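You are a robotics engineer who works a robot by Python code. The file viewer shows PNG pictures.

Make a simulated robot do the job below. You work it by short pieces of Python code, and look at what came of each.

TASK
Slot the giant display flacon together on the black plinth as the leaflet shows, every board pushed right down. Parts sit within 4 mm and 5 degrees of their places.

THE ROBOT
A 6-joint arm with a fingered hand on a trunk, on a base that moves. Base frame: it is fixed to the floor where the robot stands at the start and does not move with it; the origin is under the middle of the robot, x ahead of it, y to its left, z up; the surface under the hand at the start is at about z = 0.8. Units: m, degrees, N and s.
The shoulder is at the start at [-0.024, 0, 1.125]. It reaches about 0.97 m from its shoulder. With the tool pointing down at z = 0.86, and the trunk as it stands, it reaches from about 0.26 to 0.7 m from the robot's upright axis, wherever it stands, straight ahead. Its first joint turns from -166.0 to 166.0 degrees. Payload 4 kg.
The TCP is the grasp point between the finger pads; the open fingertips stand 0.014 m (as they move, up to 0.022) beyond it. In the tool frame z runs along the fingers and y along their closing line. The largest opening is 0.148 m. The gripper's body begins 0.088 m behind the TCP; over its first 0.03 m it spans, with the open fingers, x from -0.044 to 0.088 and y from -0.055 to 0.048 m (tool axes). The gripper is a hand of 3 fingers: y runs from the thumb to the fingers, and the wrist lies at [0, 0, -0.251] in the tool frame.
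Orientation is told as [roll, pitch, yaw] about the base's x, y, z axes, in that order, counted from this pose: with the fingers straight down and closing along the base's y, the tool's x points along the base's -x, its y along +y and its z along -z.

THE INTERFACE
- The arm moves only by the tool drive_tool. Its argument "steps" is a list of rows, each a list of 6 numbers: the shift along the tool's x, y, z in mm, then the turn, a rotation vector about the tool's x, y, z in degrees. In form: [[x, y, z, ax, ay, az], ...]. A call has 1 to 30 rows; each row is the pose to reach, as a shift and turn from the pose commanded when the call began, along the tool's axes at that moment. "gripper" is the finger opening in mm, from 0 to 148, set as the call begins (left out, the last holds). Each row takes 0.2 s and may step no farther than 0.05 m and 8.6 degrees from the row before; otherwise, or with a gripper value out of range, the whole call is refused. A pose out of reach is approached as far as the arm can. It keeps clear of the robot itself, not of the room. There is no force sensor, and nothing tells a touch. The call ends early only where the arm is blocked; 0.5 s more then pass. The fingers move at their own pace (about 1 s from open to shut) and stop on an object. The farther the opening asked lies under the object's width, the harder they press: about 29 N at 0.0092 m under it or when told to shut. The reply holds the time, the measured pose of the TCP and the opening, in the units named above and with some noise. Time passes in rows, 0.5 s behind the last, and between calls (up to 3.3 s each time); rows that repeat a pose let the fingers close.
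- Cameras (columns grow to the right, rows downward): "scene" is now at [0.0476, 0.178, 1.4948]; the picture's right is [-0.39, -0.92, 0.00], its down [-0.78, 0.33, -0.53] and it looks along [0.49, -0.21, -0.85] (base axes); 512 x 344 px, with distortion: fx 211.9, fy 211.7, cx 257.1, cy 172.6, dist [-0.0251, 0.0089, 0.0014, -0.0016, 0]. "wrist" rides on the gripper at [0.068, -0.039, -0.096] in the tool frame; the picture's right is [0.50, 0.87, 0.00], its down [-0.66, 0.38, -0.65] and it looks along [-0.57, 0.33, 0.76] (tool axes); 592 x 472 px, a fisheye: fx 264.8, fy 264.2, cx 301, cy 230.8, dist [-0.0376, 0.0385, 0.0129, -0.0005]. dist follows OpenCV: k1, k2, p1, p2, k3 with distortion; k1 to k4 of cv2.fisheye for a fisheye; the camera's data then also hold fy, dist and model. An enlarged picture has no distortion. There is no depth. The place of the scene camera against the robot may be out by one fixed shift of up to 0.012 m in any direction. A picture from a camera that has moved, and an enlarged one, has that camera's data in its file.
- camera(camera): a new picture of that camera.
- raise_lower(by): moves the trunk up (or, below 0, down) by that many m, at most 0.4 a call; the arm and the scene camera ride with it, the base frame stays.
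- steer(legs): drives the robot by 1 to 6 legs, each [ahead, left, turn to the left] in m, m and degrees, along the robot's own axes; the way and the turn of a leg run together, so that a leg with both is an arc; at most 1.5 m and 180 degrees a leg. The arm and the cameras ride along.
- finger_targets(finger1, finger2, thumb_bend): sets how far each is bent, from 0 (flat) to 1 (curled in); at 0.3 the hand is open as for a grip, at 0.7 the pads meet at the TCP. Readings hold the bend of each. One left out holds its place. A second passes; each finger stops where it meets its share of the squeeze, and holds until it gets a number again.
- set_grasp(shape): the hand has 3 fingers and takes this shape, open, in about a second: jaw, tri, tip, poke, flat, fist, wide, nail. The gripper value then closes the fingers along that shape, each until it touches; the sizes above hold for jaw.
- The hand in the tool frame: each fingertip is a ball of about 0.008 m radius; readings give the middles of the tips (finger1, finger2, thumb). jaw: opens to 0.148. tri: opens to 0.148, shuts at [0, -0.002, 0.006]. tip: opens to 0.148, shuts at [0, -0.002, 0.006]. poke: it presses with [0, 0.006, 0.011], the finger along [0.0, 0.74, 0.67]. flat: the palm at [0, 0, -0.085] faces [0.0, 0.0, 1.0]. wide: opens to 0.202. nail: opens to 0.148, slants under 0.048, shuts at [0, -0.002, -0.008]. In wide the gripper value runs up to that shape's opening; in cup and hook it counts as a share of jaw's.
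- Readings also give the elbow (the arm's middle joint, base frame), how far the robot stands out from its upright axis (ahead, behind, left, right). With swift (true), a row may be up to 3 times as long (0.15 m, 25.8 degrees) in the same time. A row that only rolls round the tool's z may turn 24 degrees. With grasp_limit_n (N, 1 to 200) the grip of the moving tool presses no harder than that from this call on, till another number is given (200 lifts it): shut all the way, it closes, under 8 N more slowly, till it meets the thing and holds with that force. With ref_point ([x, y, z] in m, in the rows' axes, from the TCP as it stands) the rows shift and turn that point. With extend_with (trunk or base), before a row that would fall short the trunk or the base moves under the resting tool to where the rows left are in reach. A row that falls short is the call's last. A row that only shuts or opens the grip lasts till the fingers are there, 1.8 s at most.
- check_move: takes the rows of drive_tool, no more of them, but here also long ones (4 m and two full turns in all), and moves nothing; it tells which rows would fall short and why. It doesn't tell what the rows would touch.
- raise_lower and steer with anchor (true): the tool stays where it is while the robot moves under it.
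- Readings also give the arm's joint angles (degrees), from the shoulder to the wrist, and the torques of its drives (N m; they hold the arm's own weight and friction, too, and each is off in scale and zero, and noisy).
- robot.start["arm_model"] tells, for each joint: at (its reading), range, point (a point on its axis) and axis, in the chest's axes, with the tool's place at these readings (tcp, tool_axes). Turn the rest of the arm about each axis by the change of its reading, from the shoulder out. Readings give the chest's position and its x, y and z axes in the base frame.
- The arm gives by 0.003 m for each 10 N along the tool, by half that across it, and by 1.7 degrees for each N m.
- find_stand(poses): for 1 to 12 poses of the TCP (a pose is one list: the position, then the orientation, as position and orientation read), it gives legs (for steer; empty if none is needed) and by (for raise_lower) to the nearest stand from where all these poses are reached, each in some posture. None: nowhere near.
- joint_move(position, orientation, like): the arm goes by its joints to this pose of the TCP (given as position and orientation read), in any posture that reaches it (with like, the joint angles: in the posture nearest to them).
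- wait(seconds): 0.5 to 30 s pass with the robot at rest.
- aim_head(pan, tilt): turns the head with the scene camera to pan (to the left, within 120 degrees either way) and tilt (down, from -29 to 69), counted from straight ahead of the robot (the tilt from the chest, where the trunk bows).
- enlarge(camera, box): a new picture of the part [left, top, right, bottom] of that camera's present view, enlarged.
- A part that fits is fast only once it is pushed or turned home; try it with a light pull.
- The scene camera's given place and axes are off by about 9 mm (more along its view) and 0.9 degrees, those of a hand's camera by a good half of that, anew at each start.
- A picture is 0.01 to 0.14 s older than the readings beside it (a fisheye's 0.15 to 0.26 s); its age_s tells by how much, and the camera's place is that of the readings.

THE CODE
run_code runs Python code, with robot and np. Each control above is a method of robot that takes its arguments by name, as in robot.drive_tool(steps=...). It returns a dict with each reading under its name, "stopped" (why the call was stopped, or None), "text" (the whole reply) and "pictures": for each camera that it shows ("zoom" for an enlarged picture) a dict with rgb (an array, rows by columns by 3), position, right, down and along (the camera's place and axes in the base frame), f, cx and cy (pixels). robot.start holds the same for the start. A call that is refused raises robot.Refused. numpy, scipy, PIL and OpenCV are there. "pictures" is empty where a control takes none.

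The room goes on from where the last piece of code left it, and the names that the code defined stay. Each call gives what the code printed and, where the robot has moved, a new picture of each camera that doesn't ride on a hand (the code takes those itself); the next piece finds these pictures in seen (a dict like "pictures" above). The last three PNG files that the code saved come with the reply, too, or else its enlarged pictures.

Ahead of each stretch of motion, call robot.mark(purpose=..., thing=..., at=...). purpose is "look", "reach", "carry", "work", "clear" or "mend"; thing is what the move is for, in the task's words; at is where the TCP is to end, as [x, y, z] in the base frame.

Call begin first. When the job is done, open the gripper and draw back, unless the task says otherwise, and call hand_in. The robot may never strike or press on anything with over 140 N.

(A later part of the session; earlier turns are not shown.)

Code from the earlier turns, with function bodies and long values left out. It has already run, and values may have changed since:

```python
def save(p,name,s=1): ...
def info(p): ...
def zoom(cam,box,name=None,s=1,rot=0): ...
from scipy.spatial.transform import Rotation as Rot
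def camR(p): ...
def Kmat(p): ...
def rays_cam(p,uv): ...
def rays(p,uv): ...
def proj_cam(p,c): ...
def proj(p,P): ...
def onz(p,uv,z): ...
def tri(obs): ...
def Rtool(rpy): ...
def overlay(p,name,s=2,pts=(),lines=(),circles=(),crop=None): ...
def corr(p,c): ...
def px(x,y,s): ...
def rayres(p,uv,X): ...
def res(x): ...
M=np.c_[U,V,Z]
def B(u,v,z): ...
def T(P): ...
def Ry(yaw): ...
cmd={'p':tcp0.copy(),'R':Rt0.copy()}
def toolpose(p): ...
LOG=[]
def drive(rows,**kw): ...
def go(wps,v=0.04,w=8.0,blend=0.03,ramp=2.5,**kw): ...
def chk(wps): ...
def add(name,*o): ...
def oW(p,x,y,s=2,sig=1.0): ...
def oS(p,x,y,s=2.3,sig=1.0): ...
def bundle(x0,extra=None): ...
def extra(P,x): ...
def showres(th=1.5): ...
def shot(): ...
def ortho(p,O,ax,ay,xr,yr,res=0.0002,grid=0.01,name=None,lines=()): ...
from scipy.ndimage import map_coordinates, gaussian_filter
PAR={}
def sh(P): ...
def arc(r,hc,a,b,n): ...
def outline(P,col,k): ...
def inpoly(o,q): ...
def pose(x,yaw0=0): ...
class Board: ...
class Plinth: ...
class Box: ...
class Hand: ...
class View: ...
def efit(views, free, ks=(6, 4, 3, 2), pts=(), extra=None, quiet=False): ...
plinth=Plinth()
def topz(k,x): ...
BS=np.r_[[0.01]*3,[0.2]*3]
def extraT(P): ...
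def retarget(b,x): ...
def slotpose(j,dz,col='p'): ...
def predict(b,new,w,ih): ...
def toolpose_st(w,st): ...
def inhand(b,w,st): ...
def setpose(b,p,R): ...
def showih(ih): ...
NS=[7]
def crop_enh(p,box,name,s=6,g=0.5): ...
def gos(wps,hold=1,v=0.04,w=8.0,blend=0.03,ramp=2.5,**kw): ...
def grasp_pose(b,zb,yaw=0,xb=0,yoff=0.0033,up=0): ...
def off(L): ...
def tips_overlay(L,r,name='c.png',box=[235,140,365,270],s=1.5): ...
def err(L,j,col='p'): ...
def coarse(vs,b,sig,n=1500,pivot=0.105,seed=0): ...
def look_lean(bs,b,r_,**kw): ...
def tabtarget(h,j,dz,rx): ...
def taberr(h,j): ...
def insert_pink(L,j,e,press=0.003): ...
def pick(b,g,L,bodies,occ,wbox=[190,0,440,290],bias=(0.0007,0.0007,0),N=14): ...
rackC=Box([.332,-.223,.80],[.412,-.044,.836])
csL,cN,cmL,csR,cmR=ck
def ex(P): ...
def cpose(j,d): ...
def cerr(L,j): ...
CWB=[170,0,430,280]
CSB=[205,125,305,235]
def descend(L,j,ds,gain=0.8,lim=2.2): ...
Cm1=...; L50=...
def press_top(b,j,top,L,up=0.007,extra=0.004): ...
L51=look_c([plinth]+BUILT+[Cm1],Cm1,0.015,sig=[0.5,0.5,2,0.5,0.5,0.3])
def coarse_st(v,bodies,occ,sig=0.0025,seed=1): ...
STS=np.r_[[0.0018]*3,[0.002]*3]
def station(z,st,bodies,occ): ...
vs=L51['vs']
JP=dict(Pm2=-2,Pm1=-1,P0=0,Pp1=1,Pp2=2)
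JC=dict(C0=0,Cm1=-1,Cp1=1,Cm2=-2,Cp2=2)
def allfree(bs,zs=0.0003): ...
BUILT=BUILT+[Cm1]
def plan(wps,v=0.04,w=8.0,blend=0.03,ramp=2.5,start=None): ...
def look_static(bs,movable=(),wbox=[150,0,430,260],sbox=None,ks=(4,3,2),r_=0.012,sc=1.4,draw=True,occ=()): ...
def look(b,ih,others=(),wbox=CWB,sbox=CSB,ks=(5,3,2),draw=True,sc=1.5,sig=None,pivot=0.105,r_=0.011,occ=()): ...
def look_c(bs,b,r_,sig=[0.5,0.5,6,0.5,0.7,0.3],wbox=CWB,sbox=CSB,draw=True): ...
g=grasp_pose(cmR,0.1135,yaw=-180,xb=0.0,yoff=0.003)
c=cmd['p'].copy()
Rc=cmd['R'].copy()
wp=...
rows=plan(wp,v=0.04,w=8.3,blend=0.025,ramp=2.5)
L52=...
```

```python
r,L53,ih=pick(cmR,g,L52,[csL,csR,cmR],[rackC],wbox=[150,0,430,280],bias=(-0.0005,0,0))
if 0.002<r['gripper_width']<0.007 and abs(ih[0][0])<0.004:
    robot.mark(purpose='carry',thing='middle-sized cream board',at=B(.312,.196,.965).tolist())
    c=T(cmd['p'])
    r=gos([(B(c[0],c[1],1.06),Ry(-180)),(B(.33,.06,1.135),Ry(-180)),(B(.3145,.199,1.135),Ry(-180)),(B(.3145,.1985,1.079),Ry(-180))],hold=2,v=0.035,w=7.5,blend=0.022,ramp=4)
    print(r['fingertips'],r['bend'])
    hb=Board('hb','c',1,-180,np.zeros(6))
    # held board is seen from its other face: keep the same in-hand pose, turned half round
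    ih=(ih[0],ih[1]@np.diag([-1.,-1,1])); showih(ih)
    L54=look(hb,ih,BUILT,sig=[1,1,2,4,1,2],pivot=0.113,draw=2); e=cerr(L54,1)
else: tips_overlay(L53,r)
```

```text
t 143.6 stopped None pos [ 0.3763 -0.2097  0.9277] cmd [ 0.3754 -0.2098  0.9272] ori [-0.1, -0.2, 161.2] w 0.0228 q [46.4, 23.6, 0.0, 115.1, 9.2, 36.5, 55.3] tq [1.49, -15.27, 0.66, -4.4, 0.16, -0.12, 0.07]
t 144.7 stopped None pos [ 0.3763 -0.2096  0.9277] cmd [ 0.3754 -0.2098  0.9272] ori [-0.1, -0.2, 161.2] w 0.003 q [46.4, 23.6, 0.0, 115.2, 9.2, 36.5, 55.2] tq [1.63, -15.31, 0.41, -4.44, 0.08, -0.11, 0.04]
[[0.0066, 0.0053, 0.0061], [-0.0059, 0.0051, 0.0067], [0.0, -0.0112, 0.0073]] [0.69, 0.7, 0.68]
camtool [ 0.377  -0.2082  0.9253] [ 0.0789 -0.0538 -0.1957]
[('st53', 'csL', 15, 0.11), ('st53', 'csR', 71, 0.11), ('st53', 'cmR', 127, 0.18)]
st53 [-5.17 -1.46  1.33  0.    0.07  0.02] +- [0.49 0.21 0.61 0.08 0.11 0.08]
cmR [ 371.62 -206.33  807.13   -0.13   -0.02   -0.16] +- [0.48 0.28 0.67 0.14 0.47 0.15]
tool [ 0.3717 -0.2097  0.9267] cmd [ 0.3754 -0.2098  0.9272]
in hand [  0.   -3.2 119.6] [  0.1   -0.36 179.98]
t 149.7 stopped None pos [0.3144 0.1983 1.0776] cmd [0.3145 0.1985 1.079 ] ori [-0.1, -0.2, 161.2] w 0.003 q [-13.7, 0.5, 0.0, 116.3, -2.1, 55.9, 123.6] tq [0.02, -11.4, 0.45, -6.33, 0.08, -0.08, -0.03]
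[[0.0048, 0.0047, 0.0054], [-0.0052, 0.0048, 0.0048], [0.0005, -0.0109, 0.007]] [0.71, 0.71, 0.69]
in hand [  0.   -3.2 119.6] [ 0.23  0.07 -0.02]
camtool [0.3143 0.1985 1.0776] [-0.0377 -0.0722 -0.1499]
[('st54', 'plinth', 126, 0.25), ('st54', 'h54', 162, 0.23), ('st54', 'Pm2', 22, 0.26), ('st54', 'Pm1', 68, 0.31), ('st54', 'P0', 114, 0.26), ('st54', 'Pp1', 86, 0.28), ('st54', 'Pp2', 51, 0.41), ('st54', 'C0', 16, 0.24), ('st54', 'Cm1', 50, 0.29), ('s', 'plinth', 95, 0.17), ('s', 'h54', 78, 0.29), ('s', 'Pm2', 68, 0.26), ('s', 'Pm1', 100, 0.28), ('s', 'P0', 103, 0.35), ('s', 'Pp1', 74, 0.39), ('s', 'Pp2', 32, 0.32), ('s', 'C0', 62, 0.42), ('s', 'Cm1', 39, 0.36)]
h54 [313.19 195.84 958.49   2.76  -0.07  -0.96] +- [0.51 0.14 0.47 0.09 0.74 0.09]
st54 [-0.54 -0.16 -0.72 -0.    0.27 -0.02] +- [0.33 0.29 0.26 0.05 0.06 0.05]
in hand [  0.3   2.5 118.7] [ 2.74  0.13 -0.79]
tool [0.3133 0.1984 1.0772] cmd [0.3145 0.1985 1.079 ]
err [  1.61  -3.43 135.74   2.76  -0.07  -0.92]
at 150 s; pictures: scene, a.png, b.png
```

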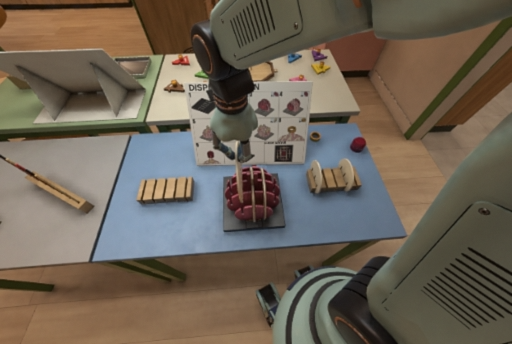

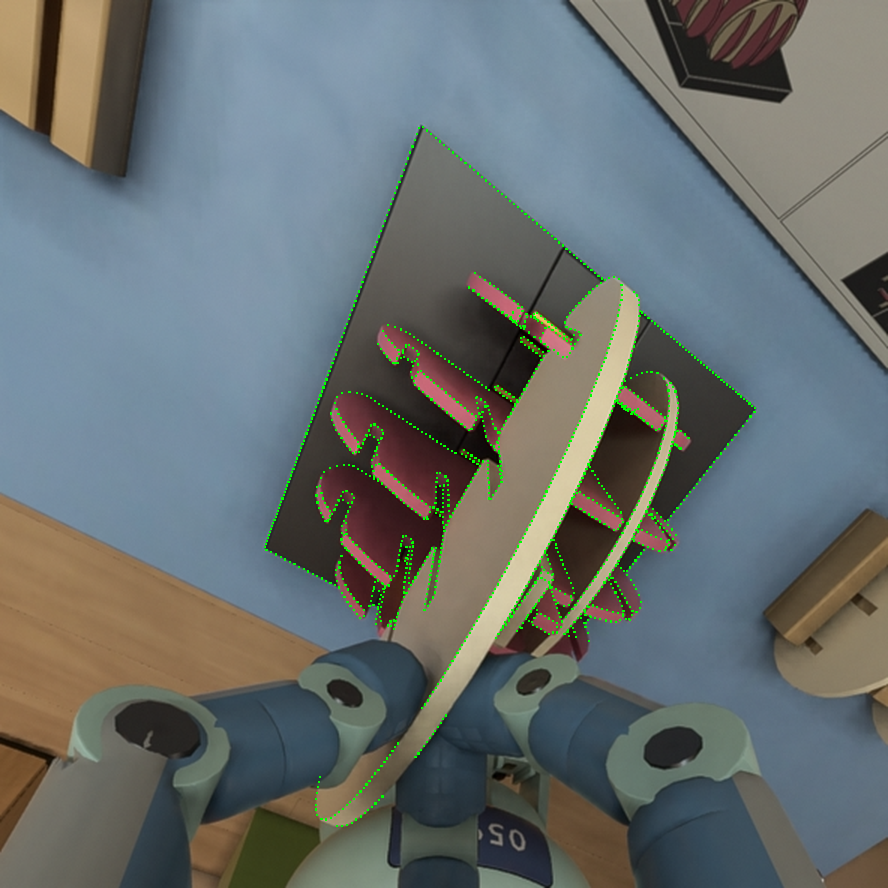

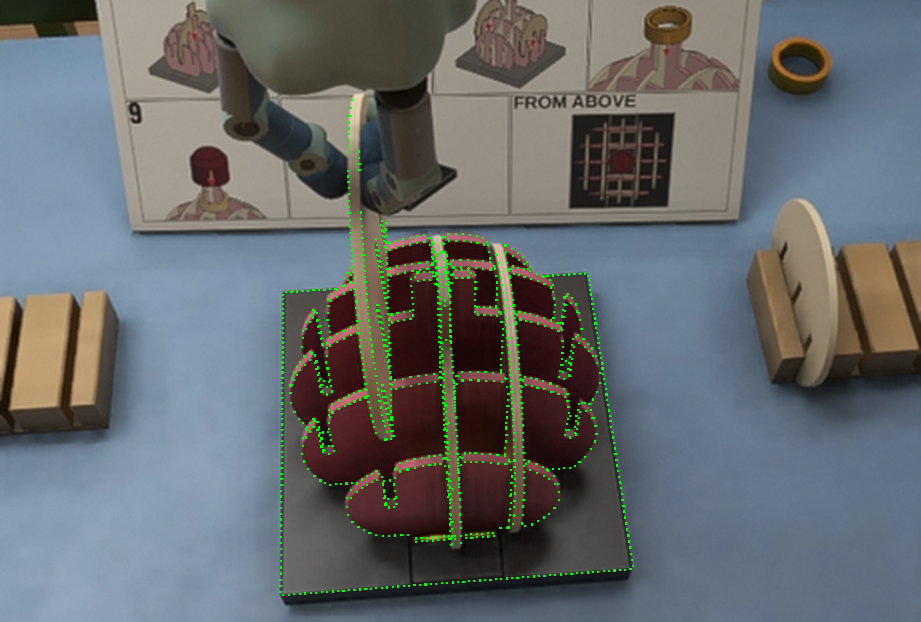

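```python
def cpose(j,d): x=np.array(slotpose(j,d,'c')); x[0]+=0.0004; x[1]-=0.0002; return x
h=L54['h']; tq0=np.array(r['joint torques'])
r=gos([retarget(h,cpose(1,0.130)),retarget(h,cpose(1,0.113))],hold=0,v=0.007,w=0.8,blend=0.002,ramp=1.5); dq=np.array(r['joint torques'])-tq0; print(dq)
if dq[1]<2.2:
    r=gos([(cmd['p']+[0,0,-0.043],cmd['R'])],hold=1,v=0.012,ramp=1.5); print(np.array(r['joint torques'])-tq0)
L55=look(h,L54['ih'],BUILT,pivot=0.113,ks=(6,4,3,2)); e=cerr(L55,1)
```

```text
t 151.7 stopped None pos [0.3131 0.1962 1.0558] cmd [0.313  0.1961 1.0563] ori [-2.8, 0.2, 162.0] w 0.003 q [-12.0, 0.9, 0.0, 119.8, 0.9, 50.4, 119.2] tq [0.35, -10.7, 0.8, -6.28, 0.06, -0.15, -0.05]
[ 0.33  0.7   0.35  0.05 -0.02 -0.07 -0.02]
t 153.4 stopped None pos [0.3124 0.1957 1.012 ] cmd [0.313  0.1961 1.0133] ori [-2.8, 0.2, 162.0] w 0.003 q [-11.8, 5.0, 0.0, 123.1, 1.1, 43.1, 118.8] tq [-0.1, -11.83, 0.9, -5.91, 0.03, -0.01, 0.04]
[-0.12 -0.43  0.45  0.42 -0.05  0.07  0.07]
camtool [0.3131 0.1982 1.0114] [-0.1149 -0.2109 -0.2646]
[('st55', 'plinth', 120, 0.18), ('st55', 'h55', 148, 0.21), ('st55', 'Pm2', 5, 0.31), ('st55', 'Pm1', 37, 0.38), ('st55', 'P0', 68, 0.34), ('st55', 'Pp1', 104, 0.26), ('st55', 'Pp2', 62, 0.31), ('st55', 'C0', 65, 0.24), ('st55', 'Cm1', 51, 0.32), ('s', 'plinth', 95, 0.19), ('s', 'h55', 51, 0.37), ('s', 'Pm2', 66, 0.26), ('s', 'Pm1', 101, 0.34), ('s', 'P0', 95, 0.35), ('s', 'Pp1', 61, 0.4), ('s', 'Pp2', 14, 0.27), ('s', 'C0', 40, 0.37), ('s', 'Cm1', 39, 0.37)]
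h55 [311.92 199.16 892.84   0.33   0.29  -0.15] +- [0.55 0.16 0.49 0.11 0.81 0.1 ]
st55 [-0.95 -1.49 -0.34 -0.04  0.34  0.04] +- [0.22 0.26 0.18 0.06 0.05 0.05]
in hand [  0.4   3.  118.6] [ 3.01  0.32 -0.84]
tool [0.3116 0.1966 1.0115] cmd [0.313  0.1961 1.0133]
err [ 0.04 -0.06 70.08  0.33  0.29 -0.11]
at 153 s; pictures: scene, a.png
```

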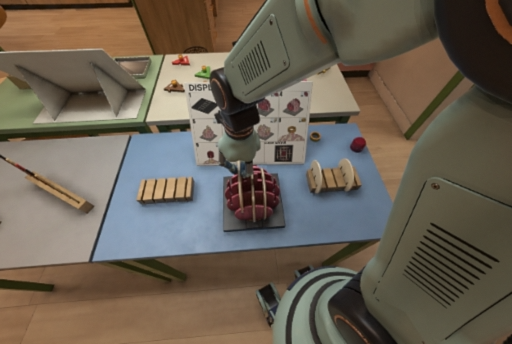

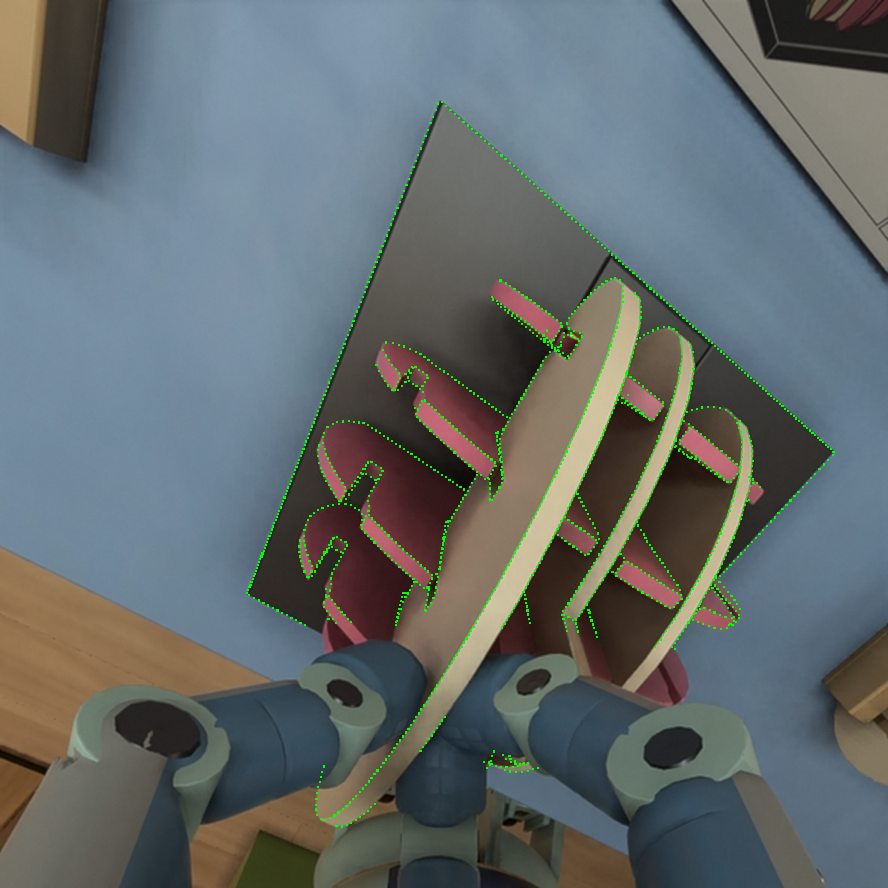

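```python
r,ok=descend(L55,1,[0.048,0.0225])
if ok:
    r=drive([[0]*6],gripper=14); print(r['fingertips'])
    Cp1=Board('Cp1','c',1,-180,cpose(1,0.003))
    L56=look_c([plinth]+BUILT+[Cp1],Cp1,0.015,draw=False); e=cerr(L56,1)
    if e[2]<0.012:
        r=press_top(Cp1,1,0.122,L56,up=0.003+max(0,e[2])*0.7)
        PAR['Cp1']=cpose(1,0.001)
        L57=look_c([plinth]+BUILT+[Cp1],Cp1,0.015,sig=[0.5,0.5,2,0.5,0.5,0.3]); cerr(L57,1)
    else: L56['vs'][0].draw('a.png',1.5)
else:
    L56=look(L55['h'],L55['ih'],BUILT,pivot=0.113,sig=[1,1,3,1,1,1]); cerr(L56,1)
```

```text
t 154.6 stopped None pos [0.3125 0.1955 0.9918] cmd [0.313  0.1961 0.9912] ori [-2.8, 0.2, 162.0] w 0.003 q [-11.6, 7.2, 0.0, 124.4, 1.2, 39.5, 118.5] tq [0.09, -11.21, 1.0, -5.36, 0.07, -0.2, 0.0]
[ 0.19  0.62  0.1   0.55  0.04 -0.19 -0.04] [[0.0048, 0.0047, 0.0054], [-0.0052, 0.0048, 0.0048], [0.0005, -0.0109, 0.007]]
t 155.9 stopped None pos [0.3126 0.1962 0.9643] cmd [0.313  0.1961 0.9657] ori [-2.6, 0.1, 162.1] w 0.003 q [-11.6, 10.4, 0.0, 125.7, 1.3, 35.1, 118.4] tq [0.28, -13.39, 0.26, -4.73, 0.14, -0.21, -0.02]
[ 0.38 -1.56 -0.64  1.18  0.11 -0.2  -0.06] [[0.0048, 0.0047, 0.0054], [-0.0052, 0.0048, 0.0048], [0.0005, -0.0109, 0.007]]
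t 157.1 stopped None pos [0.3126 0.1962 0.9648] cmd [0.313  0.1961 0.9657] ori [-2.7, 0.1, 162.1] w 0.0145 q [-11.6, 10.3, 0.0, 125.7, 1.3, 35.1, 118.4] tq [0.3, -12.33, 0.8, -4.98, 0.05, -0.12, 0.01]
[[0.0121, 0.0061, 0.0054], [-0.0125, 0.0079, 0.005], [0.0003, -0.0157, 0.0064]]
camtool [0.3116 0.1976 0.9646] [ 0.0172 -0.1769 -0.1881]
[('st56', 'plinth', 130, 0.75), ('st56', 'Pm2', 14, 1.19), ('st56', 'Pm1', 34, 0.45), ('st56', 'P0', 111, 0.86), ('st56', 'Pp1', 120, 0.38), ('st56', 'Pp2', 80, 0.63), ('st56', 'C0', 111, 0.46), ('st56', 'Cm1', 47, 0.89), ('st56', 'Cp1', 109, 0.23), ('s', 'plinth', 90, 0.18), ('s', 'Pm2', 64, 0.66), ('s', 'Pm1', 105, 0.45), ('s', 'P0', 83, 0.66), ('s', 'Pp1', 55, 0.42), ('s', 'Pp2', 15, 0.38), ('s', 'C0', 31, 0.44), ('s', 'Cm1', 39, 0.4), ('s', 'Cp1', 31, 0.39)]
Cp1 [311.8  198.93 823.86   0.13   0.05  -0.23] +- [0.37 0.22 0.79 0.13 0.48 0.12]
st56 [ 0.71 -1.75 -0.89  0.11  0.27 -0.1 ] +- [0.17 0.18 0.12 0.05 0.05 0.05]
tool [0.3117 0.1961 0.964 ] cmd [0.313  0.1961 0.9657]
err [-0.08 -0.29  1.1   0.13  0.05 -0.2 ]
press shift [ 0.      0.01   -0.0099]
t 158.7 stopped None pos [0.313  0.2061 0.9596] cmd [0.313  0.2061 0.9558] ori [-2.6, 0.0, 162.0] w 0.0158 q [-12.9, 11.7, 0.0, 124.9, 0.8, 34.6, 120.1] tq [-0.36, -10.53, 0.64, -3.46, 0.07, -0.23, 0.06]
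[-0.66  1.8  -0.16  1.52  0.02 -0.11  0.05] [[0.0121, 0.0061, 0.0054], [-0.0132, 0.006, 0.0044], [0.0003, -0.0157, 0.0064]]
camtool [0.3117 0.2073 0.9584] [-0.1225 -0.1026 -0.2133]
[('st57', 'plinth', 102, 0.5), ('st57', 'Pm2', 17, 0.29), ('st57', 'Pm1', 38, 0.4), ('st57', 'P0', 112, 0.84), ('st57', 'Pp1', 108, 0.33), ('st57', 'Pp2', 83, 0.54), ('st57', 'C0', 94, 0.43), ('st57', 'Cm1', 40, 0.67), ('st57', 'Cp1', 88, 0.26), ('s', 'plinth', 89, 0.17), ('s', 'Pm2', 65, 0.34), ('s', 'Pm1', 107, 0.44), ('s', 'P0', 89, 0.58), ('s', 'Pp1', 52, 0.4), ('s', 'Pp2', 18, 0.38), ('s', 'C0', 54, 0.48), ('s', 'Cm1', 38, 0.47), ('s', 'Cp1', 26, 0.37)]
Cp1 [311.94 198.9  823.32   0.28  -0.02  -0.24] +- [0.35 0.23 0.71 0.14 0.47 0.15]
st57 [ 0.28 -1.78 -0.17  0.21  0.22 -0.09] +- [0.17 0.19 0.12 0.06 0.05 0.05]
tool [0.3116 0.206  0.9584] cmd [0.313  0.2061 0.9558]
err [ 0.06 -0.32  0.56  0.28 -0.02 -0.2 ]
at 159 s; pictures: scene, a.png
```

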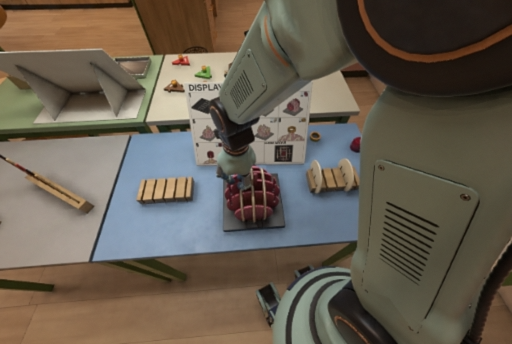

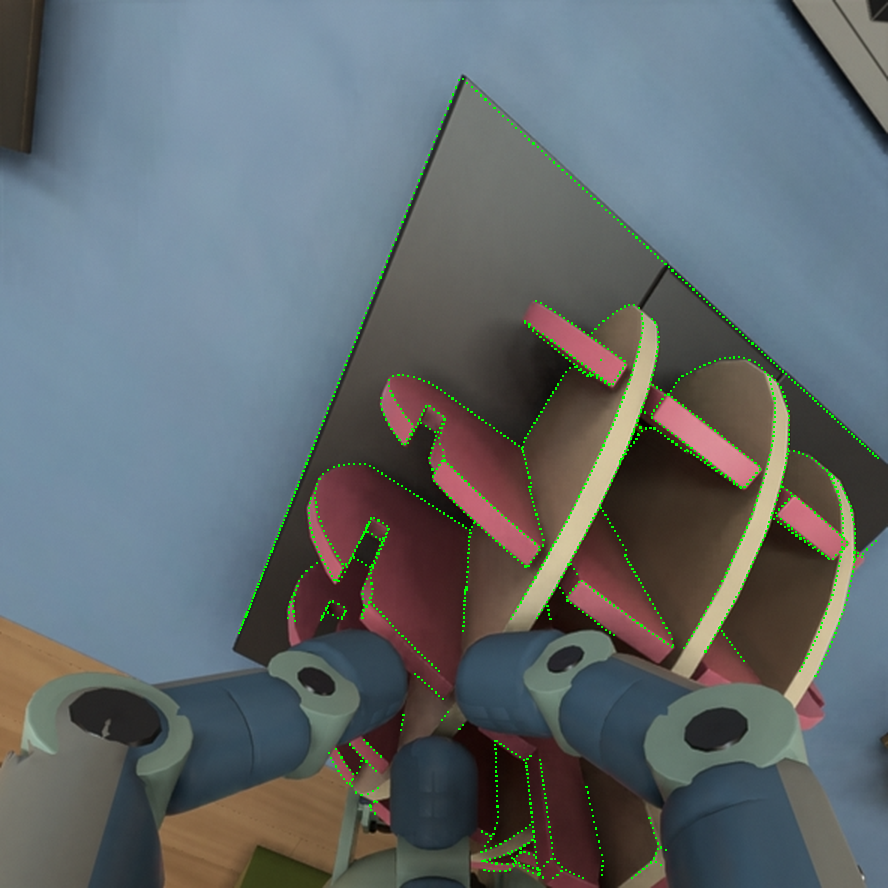

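```python
PAR['Cp1']=cpose(1,0); efit(L57['vs'],{**allfree(BUILT+[Cp1]),L57['st']:(0,STS)},ks=(4,3,2)); BUILT=BUILT+[Cp1]
g=grasp_pose(csR,0.089,yaw=-180,xb=0.0,yoff=0.003)
c=cmd['p'].copy(); Rc=cmd['R'].copy()
robot.mark(purpose='reach',thing='small cream board',at=g[0].tolist())
r=gos([(c+M@[0,0.004,0.07],Rc),(B(.335,.06,1.02),Ry(-180)),(B(.374,-.165,0.975),Ry(-180)),(g[0]+M@[0.004,-0.001,0.030],g[1])],v=0.04,w=8,blend=0.025,ramp=3,gripper=24)
L58=look_static([csL,csR],[],wbox=[150,0,430,260],r_=0.02,occ=[rackC])
zs=zoom('scene',[210,150,300,235],'b.png',1.8)
```

```text
[('st57', 'plinth', 112, 0.1), ('st57', 'Pm2', 16, 0.4), ('st57', 'Pm1', 38, 0.31), ('st57', 'P0', 114, 0.31), ('st57', 'Pp1', 106, 0.18), ('st57', 'Pp2', 86, 0.14), ('st57', 'C0', 92, 0.34), ('st57', 'Cm1', 39, 0.3), ('st57', 'Cp1', 90, 0.23), ('s', 'plinth', 89, 0.17), ('s', 'Pm2', 64, 0.41), ('s', 'Pm1', 105, 0.36), ('s', 'P0', 83, 0.43), ('s', 'Pp1', 50, 0.4), ('s', 'Pp2', 16, 0.39), ('s', 'C0', 58, 0.5), ('s', 'Cm1', 39, 0.37), ('s', 'Cp1', 27, 0.37)]
Pm2 [243.67 165.44 822.89  -0.18  -0.     0.05] +- [0.39 0.26 0.26 0.3  0.11 0.28]
Pm1 [277.66 165.51 822.83  -0.16  -0.     0.19] +- [0.35 0.2  0.24 0.21 0.1  0.21]
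P0 [311.43 165.47 822.77  -0.21  -0.02   0.28] +- [0.27 0.18 0.24 0.14 0.09 0.18]
Pp1 [345.44 165.35 822.79   0.12   0.02   0.2 ] +- [0.22 0.2  0.27 0.13 0.1  0.14]
Pp2 [379.57 165.29 822.75   0.04  -0.     0.36] +- [0.25 0.29 0.28 0.17 0.11 0.13]
C0 [311.35 165.05 822.61  -0.06  -0.04  -0.1 ] +- [0.22 0.27 0.47 0.16 0.14 0.13]
Cm1 [311.62 131.49 822.49   0.14  -0.02  -0.05] +- [0.28 0.5  0.73 0.29 0.22 0.24]
Cp1 [311.31 198.94 823.04   0.42   0.05  -0.11] +- [0.25 0.22 0.7  0.14 0.22 0.14]
st57 [-0.88 -0.93 -0.25  0.05  0.12 -0.01] +- [0.35 0.29 0.27 0.07 0.08 0.06]
t 162.4 stopped None pos [ 0.3774 -0.1757  0.9315] cmd [ 0.3755 -0.1744  0.9321] ori [0.0, -0.1, 161.1] w 0.0241 q [42.3, 21.2, 0.0, 117.9, 8.7, 35.8, 59.7] tq [1.13, -15.46, 0.5, -4.32, 0.02, -0.15, 0.06]
camtool [ 0.3758 -0.1738  0.9298] [ 0.0586  0.0452 -0.2743]
[('st58', 'csL', 79, 0.3), ('st58', 'csR', 77, 0.13)]
st58 [-3.42 -1.36  1.57  0.01  0.05  0.03] +- [0.37 0.26 0.22 0.09 0.11 0.08]
tool [ 0.3723 -0.1751  0.9315] cmd [ 0.3755 -0.1744  0.9321]
at 162 s; pictures: scene, a.png, b.png
```

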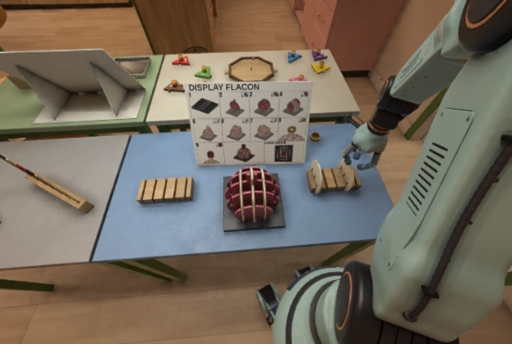

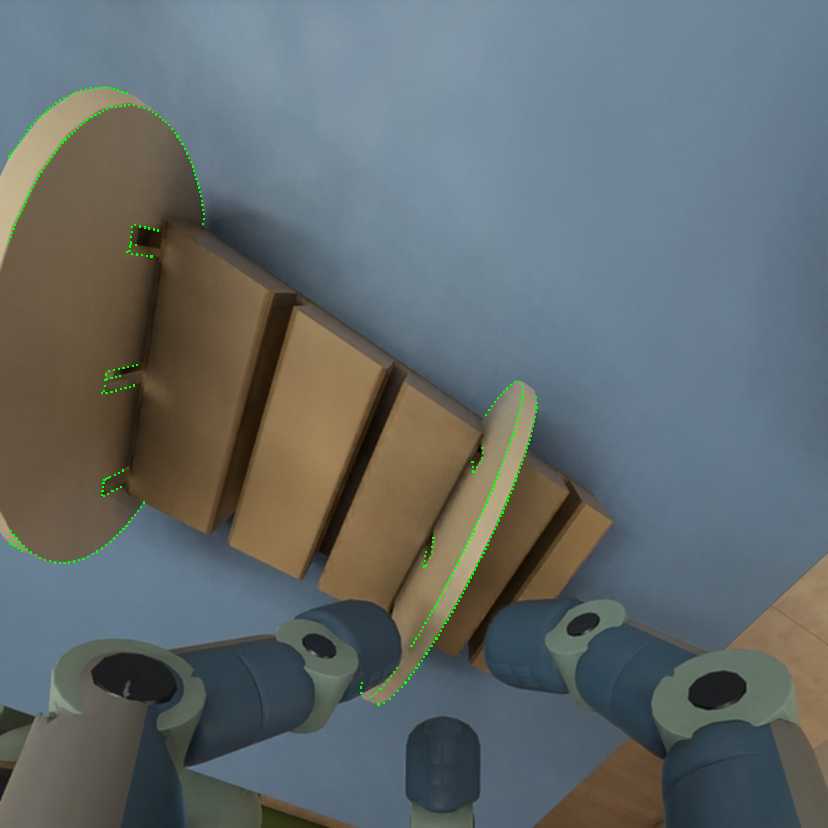

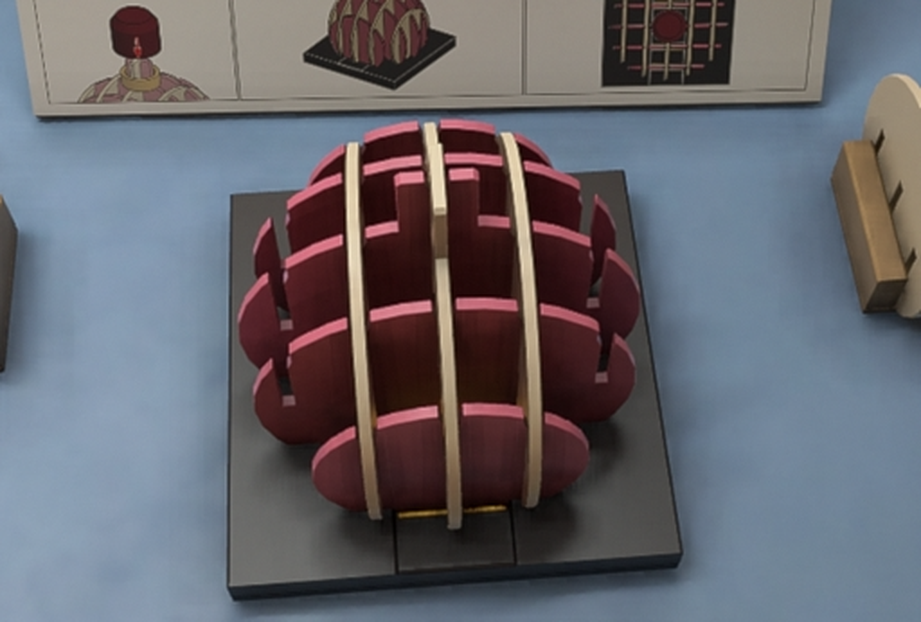

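```python
def cpose(j,d): x=np.array(slotpose(j,d,'c')); x[0]+=0.0001; x[1]-=0.0001; return x
r,L59,ih=pick(csR,g,L58,[csL,csR],[rackC],wbox=[100,0,430,280],bias=(0,0,0))
if 0.002<r['gripper_width']<0.007 and abs(ih[0][0])<0.004:
    robot.mark(purpose='carry',thing='small cream board',at=B(.312,.230,.945).tolist())
    c=T(cmd['p'])
    r=gos([(B(c[0],c[1],1.03),Ry(-180)),(B(.333,.06,1.11),Ry(-180)),(B(.3135,.236,1.11),Ry(-180)),(B(.3135,.234,1.037),Ry(-180))],hold=2,v=0.035,w=7.5,blend=0.03,ramp=4)
    print(r['fingertips'],r['bend'])
    hb=Board('hb','c',2,-180,np.zeros(6)); ih=(ih[0],ih[1]@np.diag([-1.,-1,1]))
    L60=look(hb,ih,BUILT,sig=[1,1,2,4,1,2],pivot=0.089,draw=2); e=cerr(L60,2)
else: tips_overlay(L59,r)
```

```text
t 163.5 stopped None pos [ 0.3748 -0.1722  0.9018] cmd [ 0.3746 -0.1727  0.9028] ori [0.0, -0.1, 161.1] w 0.0241 q [41.7, 24.7, 0.0, 118.8, 9.7, 31.5, 59.2] tq [1.74, -16.16, 0.41, -4.04, 0.17, -0.12, -0.03]
t 164.8 stopped None pos [ 0.3748 -0.1723  0.902 ] cmd [ 0.3746 -0.1727  0.9028] ori [0.0, -0.1, 161.1] w 0.0044 q [41.7, 24.6, 0.0, 118.8, 9.7, 31.4, 59.1] tq [1.74, -15.39, 0.61, -4.04, 0.12, -0.07, 0.02]
[[0.0066, 0.0054, 0.0054], [-0.0053, 0.005, 0.0052], [0.0006, -0.0126, 0.006]] [0.7, 0.71, 0.68]
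camtool [ 0.3741 -0.1725  0.9013] [ 0.1371  0.1405 -0.2297]
[('st59', 'csL', 144, 0.27), ('st59', 'csR', 63, 0.15)]
st59 [-3.15  0.16 -0.1  -0.01  0.03  0.05] +- [0.32 0.3  0.27 0.09 0.11 0.08]
csR [ 371.79 -170.55  807.21   -1.23    0.05   -0.11] +- [0.48 0.42 0.7  0.27 0.53 0.26]
tool [ 0.371  -0.1725  0.9012] cmd [ 0.3746 -0.1727  0.9028]
in hand [ 1.1 -1.8 94. ] [  -0.25    2.05 -179.92]
t 169.8 stopped None pos [0.3121 0.234  1.0359] cmd [0.3135 0.234  1.037 ] ori [0.1, -0.1, 161.1] w 0.0045 q [-18.1, 6.5, 0.0, 116.5, -2.9, 49.9, 128.7] tq [-0.18, -12.57, 0.67, -5.85, 0.06, -0.09, -0.02]
[[0.0067, 0.0049, 0.0043], [-0.0053, 0.005, 0.0052], [0.0001, -0.0108, 0.0057]] [0.71, 0.71, 0.68]
camtool [0.311  0.2336 1.035 ] [ 0.0085  0.0628 -0.2594]
[('st60', 'plinth', 101, 0.13), ('st60', 'h60', 108, 0.13), ('st60', 'Pm2', 3, 0.24), ('st60', 'Pm1', 30, 0.23), ('st60', 'P0', 60, 0.28), ('st60', 'Pp1', 85, 0.26), ('st60', 'Pp2', 58, 0.19), ('st60', 'C0', 64, 0.34), ('st60', 'Cm1', 44, 0.22), ('st60', 'Cp1', 61, 0.33), ('s', 'plinth', 88, 0.14), ('s', 'h60', 46, 0.17), ('s', 'Pm2', 63, 0.32), ('s', 'Pm1', 106, 0.35), ('s', 'P0', 100, 0.43), ('s', 'Pp1', 74, 0.52), ('s', 'Pp2', 34, 0.46), ('s', 'C0', 66, 0.42), ('s', 'Cm1', 39, 0.39), ('s', 'Cp1', 41, 0.29)]
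h60 [310.16 233.07 941.32   3.12  -0.9    0.12] +- [0.62 0.17 0.57 0.12 0.9  0.14]
st60 [-0.5   1.06 -0.94 -0.02  0.12  0.01] +- [0.28 0.3  0.22 0.06 0.06 0.05]
in hand [ 0.1  1.5 92.9] [ 3.08 -0.72  0.37]
tool [0.3103 0.2346 1.0342] cmd [0.3135 0.234  1.037 ]
err [ -1.44  -0.25 118.56   3.12  -0.9    0.16]
at 170 s; pictures: scene, a.png, b.png
```

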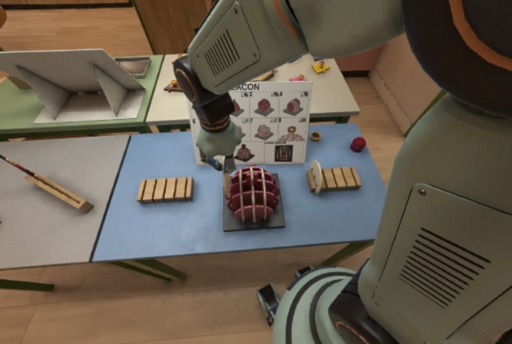

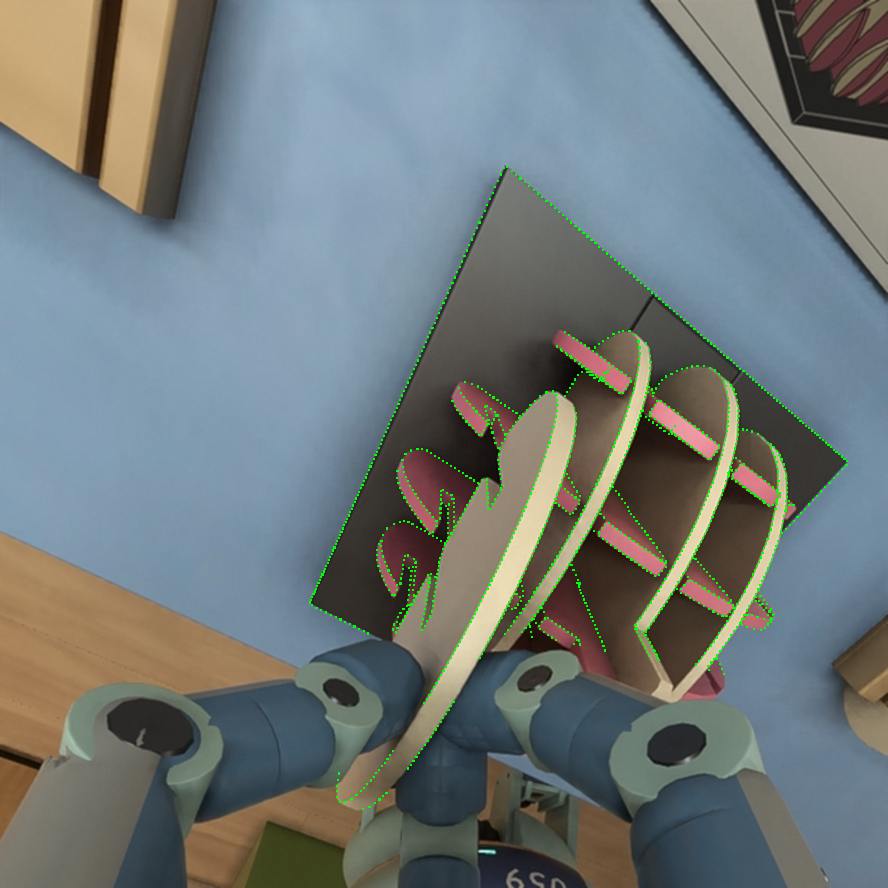

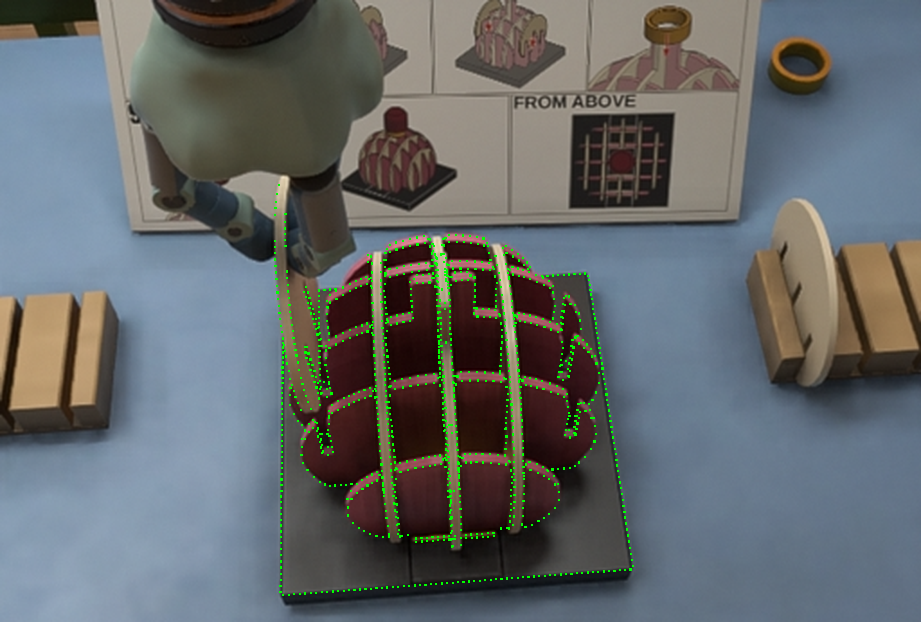

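```python
h=L60['h']; tq0=np.array(r['joint torques'])
r=gos([retarget(h,cpose(2,0.110)),retarget(h,cpose(2,0.088))],hold=0,v=0.007,w=0.8,blend=0.002,ramp=1.5); dq=np.array(r['joint torques'])-tq0; print(dq)
if dq[1]<2.2:
    r=gos([(cmd['p']+[0,0,-0.029],cmd['R'])],hold=1,v=0.012,ramp=1.5); print(np.array(r['joint torques'])-tq0)
L61=look(h,L60['ih'],BUILT,pivot=0.089,ks=(6,4,3,2),wbox=[210,60,420,280]); e=cerr(L61,2)
```

```text
t 171.9 stopped None pos [0.3135 0.2278 1.0064] cmd [0.3134 0.229  1.0064] ori [-3.0, 0.8, 161.1] w 0.0045 q [-15.9, 7.6, 0.0, 121.0, -0.1, 41.7, 124.6] tq [-0.07, -12.94, 0.4, -5.11, 0.08, -0.15, -0.03]
[ 0.11 -0.37 -0.27  0.74  0.02 -0.06 -0.01]
t 173.2 stopped None pos [0.312  0.2277 0.9768] cmd [0.3134 0.229  0.9774] ori [-3.0, 0.9, 161.1] w 0.0045 q [-15.8, 10.4, 0.0, 122.8, -0.1, 37.1, 124.5] tq [-0.1, -12.44, 0.43, -4.99, 0.04, -0.17, 0.01]
[ 0.08  0.13 -0.24  0.86 -0.02 -0.08  0.03]
camtool [0.3119 0.2286 0.9763] [-0.0887 -0.0768 -0.1141]
[('st61', 'plinth', 77, 0.11), ('st61', 'h61', 160, 0.16), ('st61', 'Pm2', 20, 0.3), ('st61', 'Pm1', 49, 0.31), ('st61', 'P0', 66, 0.34), ('st61', 'Pp1', 111, 0.21), ('st61', 'Pp2', 88, 0.16), ('st61', 'C0', 92, 0.46), ('st61', 'Cm1', 10, 0.34), ('st61', 'Cp1', 110, 0.36), ('s', 'plinth', 88, 0.17), ('s', 'h61', 33, 0.24), ('s', 'Pm2', 64, 0.28), ('s', 'Pm1', 95, 0.34), ('s', 'P0', 83, 0.4), ('s', 'Pp1', 54, 0.4), ('s', 'Pp2', 31, 0.43), ('s', 'C0', 66, 0.46), ('s', 'Cm1', 39, 0.37), ('s', 'Cp1', 29, 0.38)]
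h61 [311.6  231.36 884.13   0.21  -0.21   0.08] +- [0.34 0.11 0.38 0.08 0.51 0.09]
st61 [-1.03 -0.28  0.32 -0.06  0.11  0.07] +- [0.13 0.15 0.09 0.04 0.04 0.04]
in hand [-0.6  1.6 92.7] [ 3.21 -1.11  0.28]
tool [0.3107 0.2281 0.9768] cmd [0.3134 0.229  0.9774]
err [ 0.   -1.95 61.37  0.21 -0.21  0.12]
at 173 s; pictures: scene, a.png
```

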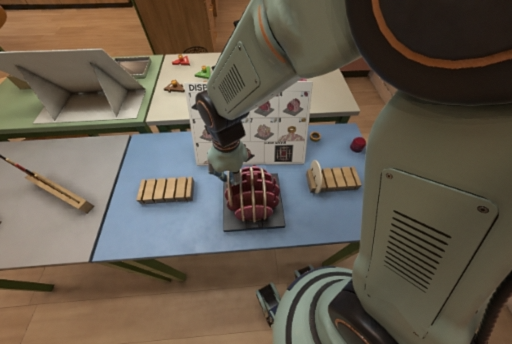

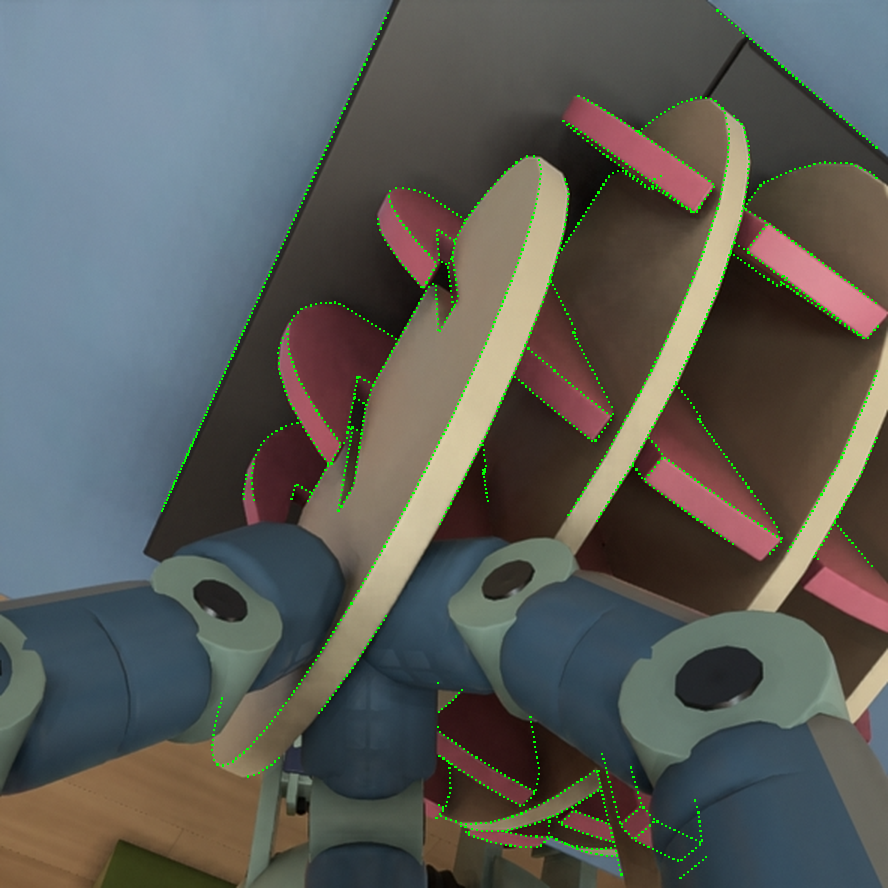

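```python
r,ok=descend(L61,2,[0.040,0.0285],gain=1.0)
if ok:
    r=drive([[0]*6],gripper=14); print(r['fingertips'])
    Cp2=Board('Cp2','c',2,-180,cpose(2,0.003))
    L62=look_c([plinth]+BUILT+[Cp2],Cp2,0.015,draw=False,sig=[0.5,0.5,8,0.5,0.7,0.3]); e=cerr(L62,2)
    if e[2]<0.012:
        r=press_top(Cp2,2,0.0975,L62,up=0.001+max(0,e[2])*0.3)
        PAR['Cp2']=cpose(2,0.001)
        L63=look_c([plinth]+BUILT+[Cp2],Cp2,0.015,sig=[0.5,0.5,2,0.5,0.5,0.3]); cerr(L63,2)
    else: L62['vs'][0].draw('a.png',1.5)
else:
    L62=look(L61['h'],L61['ih'],BUILT,pivot=0.089,sig=[1,1,3,1,1,1]); cerr(L62,2)
```

```text
t 174.3 stopped None pos [0.3123 0.2296 0.9551] cmd [0.3134 0.231  0.956 ] ori [-3.0, 0.8, 161.1] w 0.0045 q [-15.9, 13.2, 0.0, 123.4, -0.1, 33.7, 124.8] tq [-0.57, -14.01, 0.8, -4.68, 0.01, -0.16, 0.06]
[-0.47 -1.57  0.37  0.31 -0.03  0.01  0.05] [[0.0067, 0.0049, 0.0043], [-0.0053, 0.005, 0.0052], [0.0001, -0.0108, 0.0057]]
t 175.2 stopped None pos [0.312  0.2301 0.945 ] cmd [0.3134 0.231  0.9445] ori [-3.0, 0.8, 161.1] w 0.0049 q [-15.9, 14.7, 0.0, 123.6, -0.2, 31.9, 124.8] tq [-0.3, -13.13, 0.74, -4.58, 0.02, -0.06, 0.02]
[-0.2  -0.69  0.31  0.41 -0.02  0.11  0.01] [[0.0067, 0.0049, 0.0043], [-0.0053, 0.005, 0.0052], [0.0001, -0.0108, 0.0057]]
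t 176.1 stopped None pos [0.3121 0.2304 0.9447] cmd [0.3134 0.231  0.9445] ori [-3.0, 0.9, 161.1] w 0.0121 q [-15.9, 14.7, 0.0, 123.7, -0.1, 31.8, 124.7] tq [0.13, -13.06, 0.91, -3.74, 0.07, 0.12, 0.01]
[[0.0092, 0.0075, 0.005], [-0.0069, 0.0064, 0.0044], [-0.0002, -0.0155, 0.0059]]
camtool [0.313  0.2314 0.9435] [-0.0651 -0.0769 -0.1056]
[('st62', 'plinth', 85, 0.21), ('st62', 'Pm2', 1, 0.82), ('st62', 'Pm1', 11, 0.46), ('st62', 'P0', 62, 1.03), ('st62', 'Pp1', 65, 0.3), ('st62', 'Pp2', 73, 0.23), ('st62', 'C0', 43, 0.95), ('st62', 'Cp1', 94, 0.28), ('st62', 'Cp2', 93, 0.39), ('s', 'plinth', 85, 0.16), ('s', 'Pm2', 65, 0.32), ('s', 'Pm1', 96, 0.65), ('s', 'P0', 83, 0.63), ('s', 'Pp1', 55, 0.43), ('s', 'Pp2', 24, 0.46), ('s', 'C0', 66, 0.39), ('s', 'Cm1', 39, 0.35), ('s', 'Cp1', 26, 0.34), ('s', 'Cp2', 31, 0.5)]
Cp2 [312.47 232.73 850.23   1.49  -0.35  -0.31] +- [0.54 0.41 0.94 0.27 0.53 0.18]
st62 [-1.06 -0.81 -1.23  0.14  0.13  0.08] +- [0.17 0.22 0.15 0.07 0.05 0.06]
tool [0.3117 0.2308 0.9424] cmd [0.3134 0.231  0.9445]
err [ 0.87 -0.58 27.47  1.49 -0.35 -0.27]
at 176 s; pictures: scene, a.png
```

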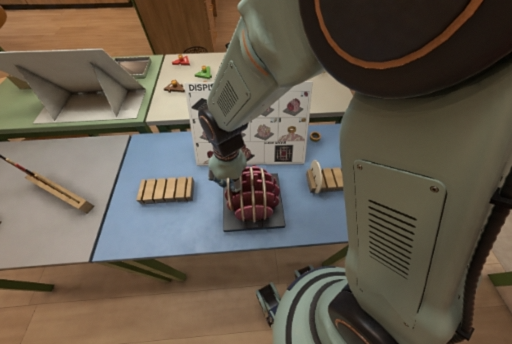

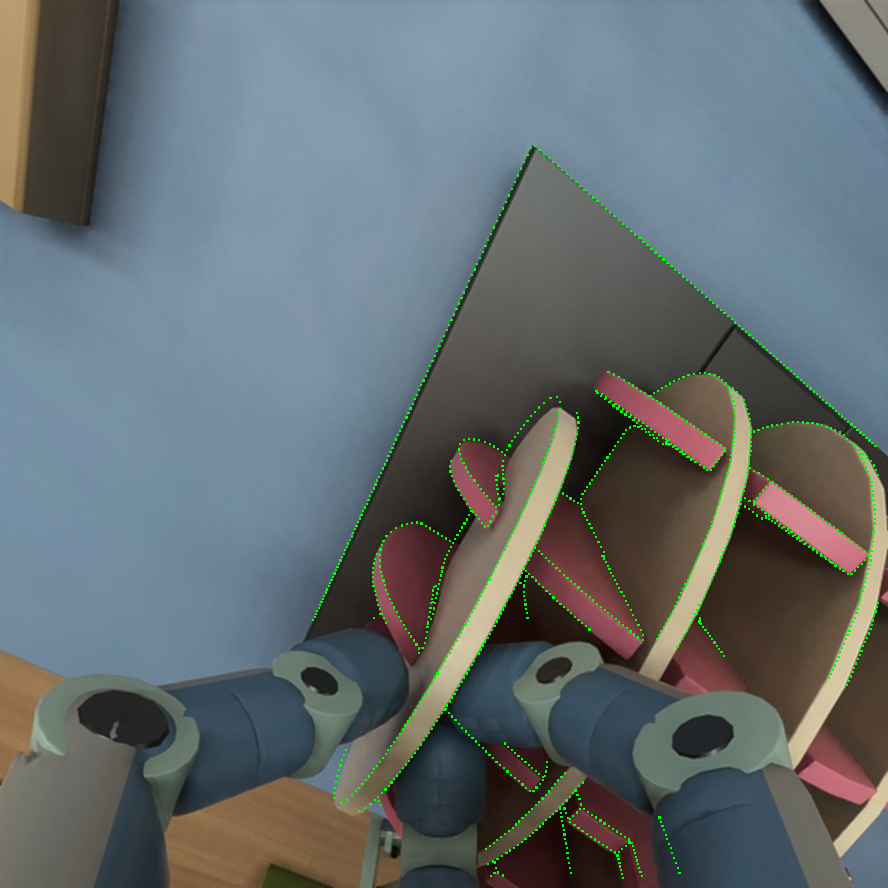

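```python
PAR['Cp2']=cpose(2,0.010)
L62=look_c([plinth]+BUILT+[Cp2],Cp2,0.015,sig=[0.5,0.5,10,0.7,1,0.3]); e=cerr(L62,2); L62['vs'][1].draw('b.png',1.8)
```

```text
camtool [0.313  0.2314 0.9435] [-0.0651 -0.0769 -0.1056]
[('st63', 'plinth', 85, 0.21), ('st63', 'Pm2', 1, 0.79), ('st63', 'Pm1', 11, 0.54), ('st63', 'P0', 63, 0.93), ('st63', 'Pp1', 65, 0.31), ('st63', 'Pp2', 72, 0.25), ('st63', 'C0', 43, 0.93), ('st63', 'Cp1', 94, 0.27), ('st63', 'Cp2', 101, 0.32), ('s', 'plinth', 85, 0.16), ('s', 'Pm2', 65, 0.3), ('s', 'Pm1', 97, 0.63), ('s', 'P0', 83, 0.65), ('s', 'Pp1', 55, 0.42), ('s', 'Pp2', 24, 0.42), ('s', 'C0', 66, 0.4), ('s', 'Cm1', 39, 0.35), ('s', 'Cp1', 26, 0.33), ('s', 'Cp2', 34, 0.36)]
Cp2 [312.47 232.4  850.78   1.76  -0.31  -0.26] +- [0.53 0.38 0.86 0.25 0.53 0.16]
st63 [-1.05 -0.8  -1.22  0.15  0.13  0.08] +- [0.17 0.22 0.15 0.07 0.05 0.06]
tool [0.3117 0.2308 0.9424] cmd [0.3134 0.231  0.9445]
err [ 0.87 -0.92 28.02  1.76 -0.31 -0.23]
at 176 s; pictures: a.png, b.png
```

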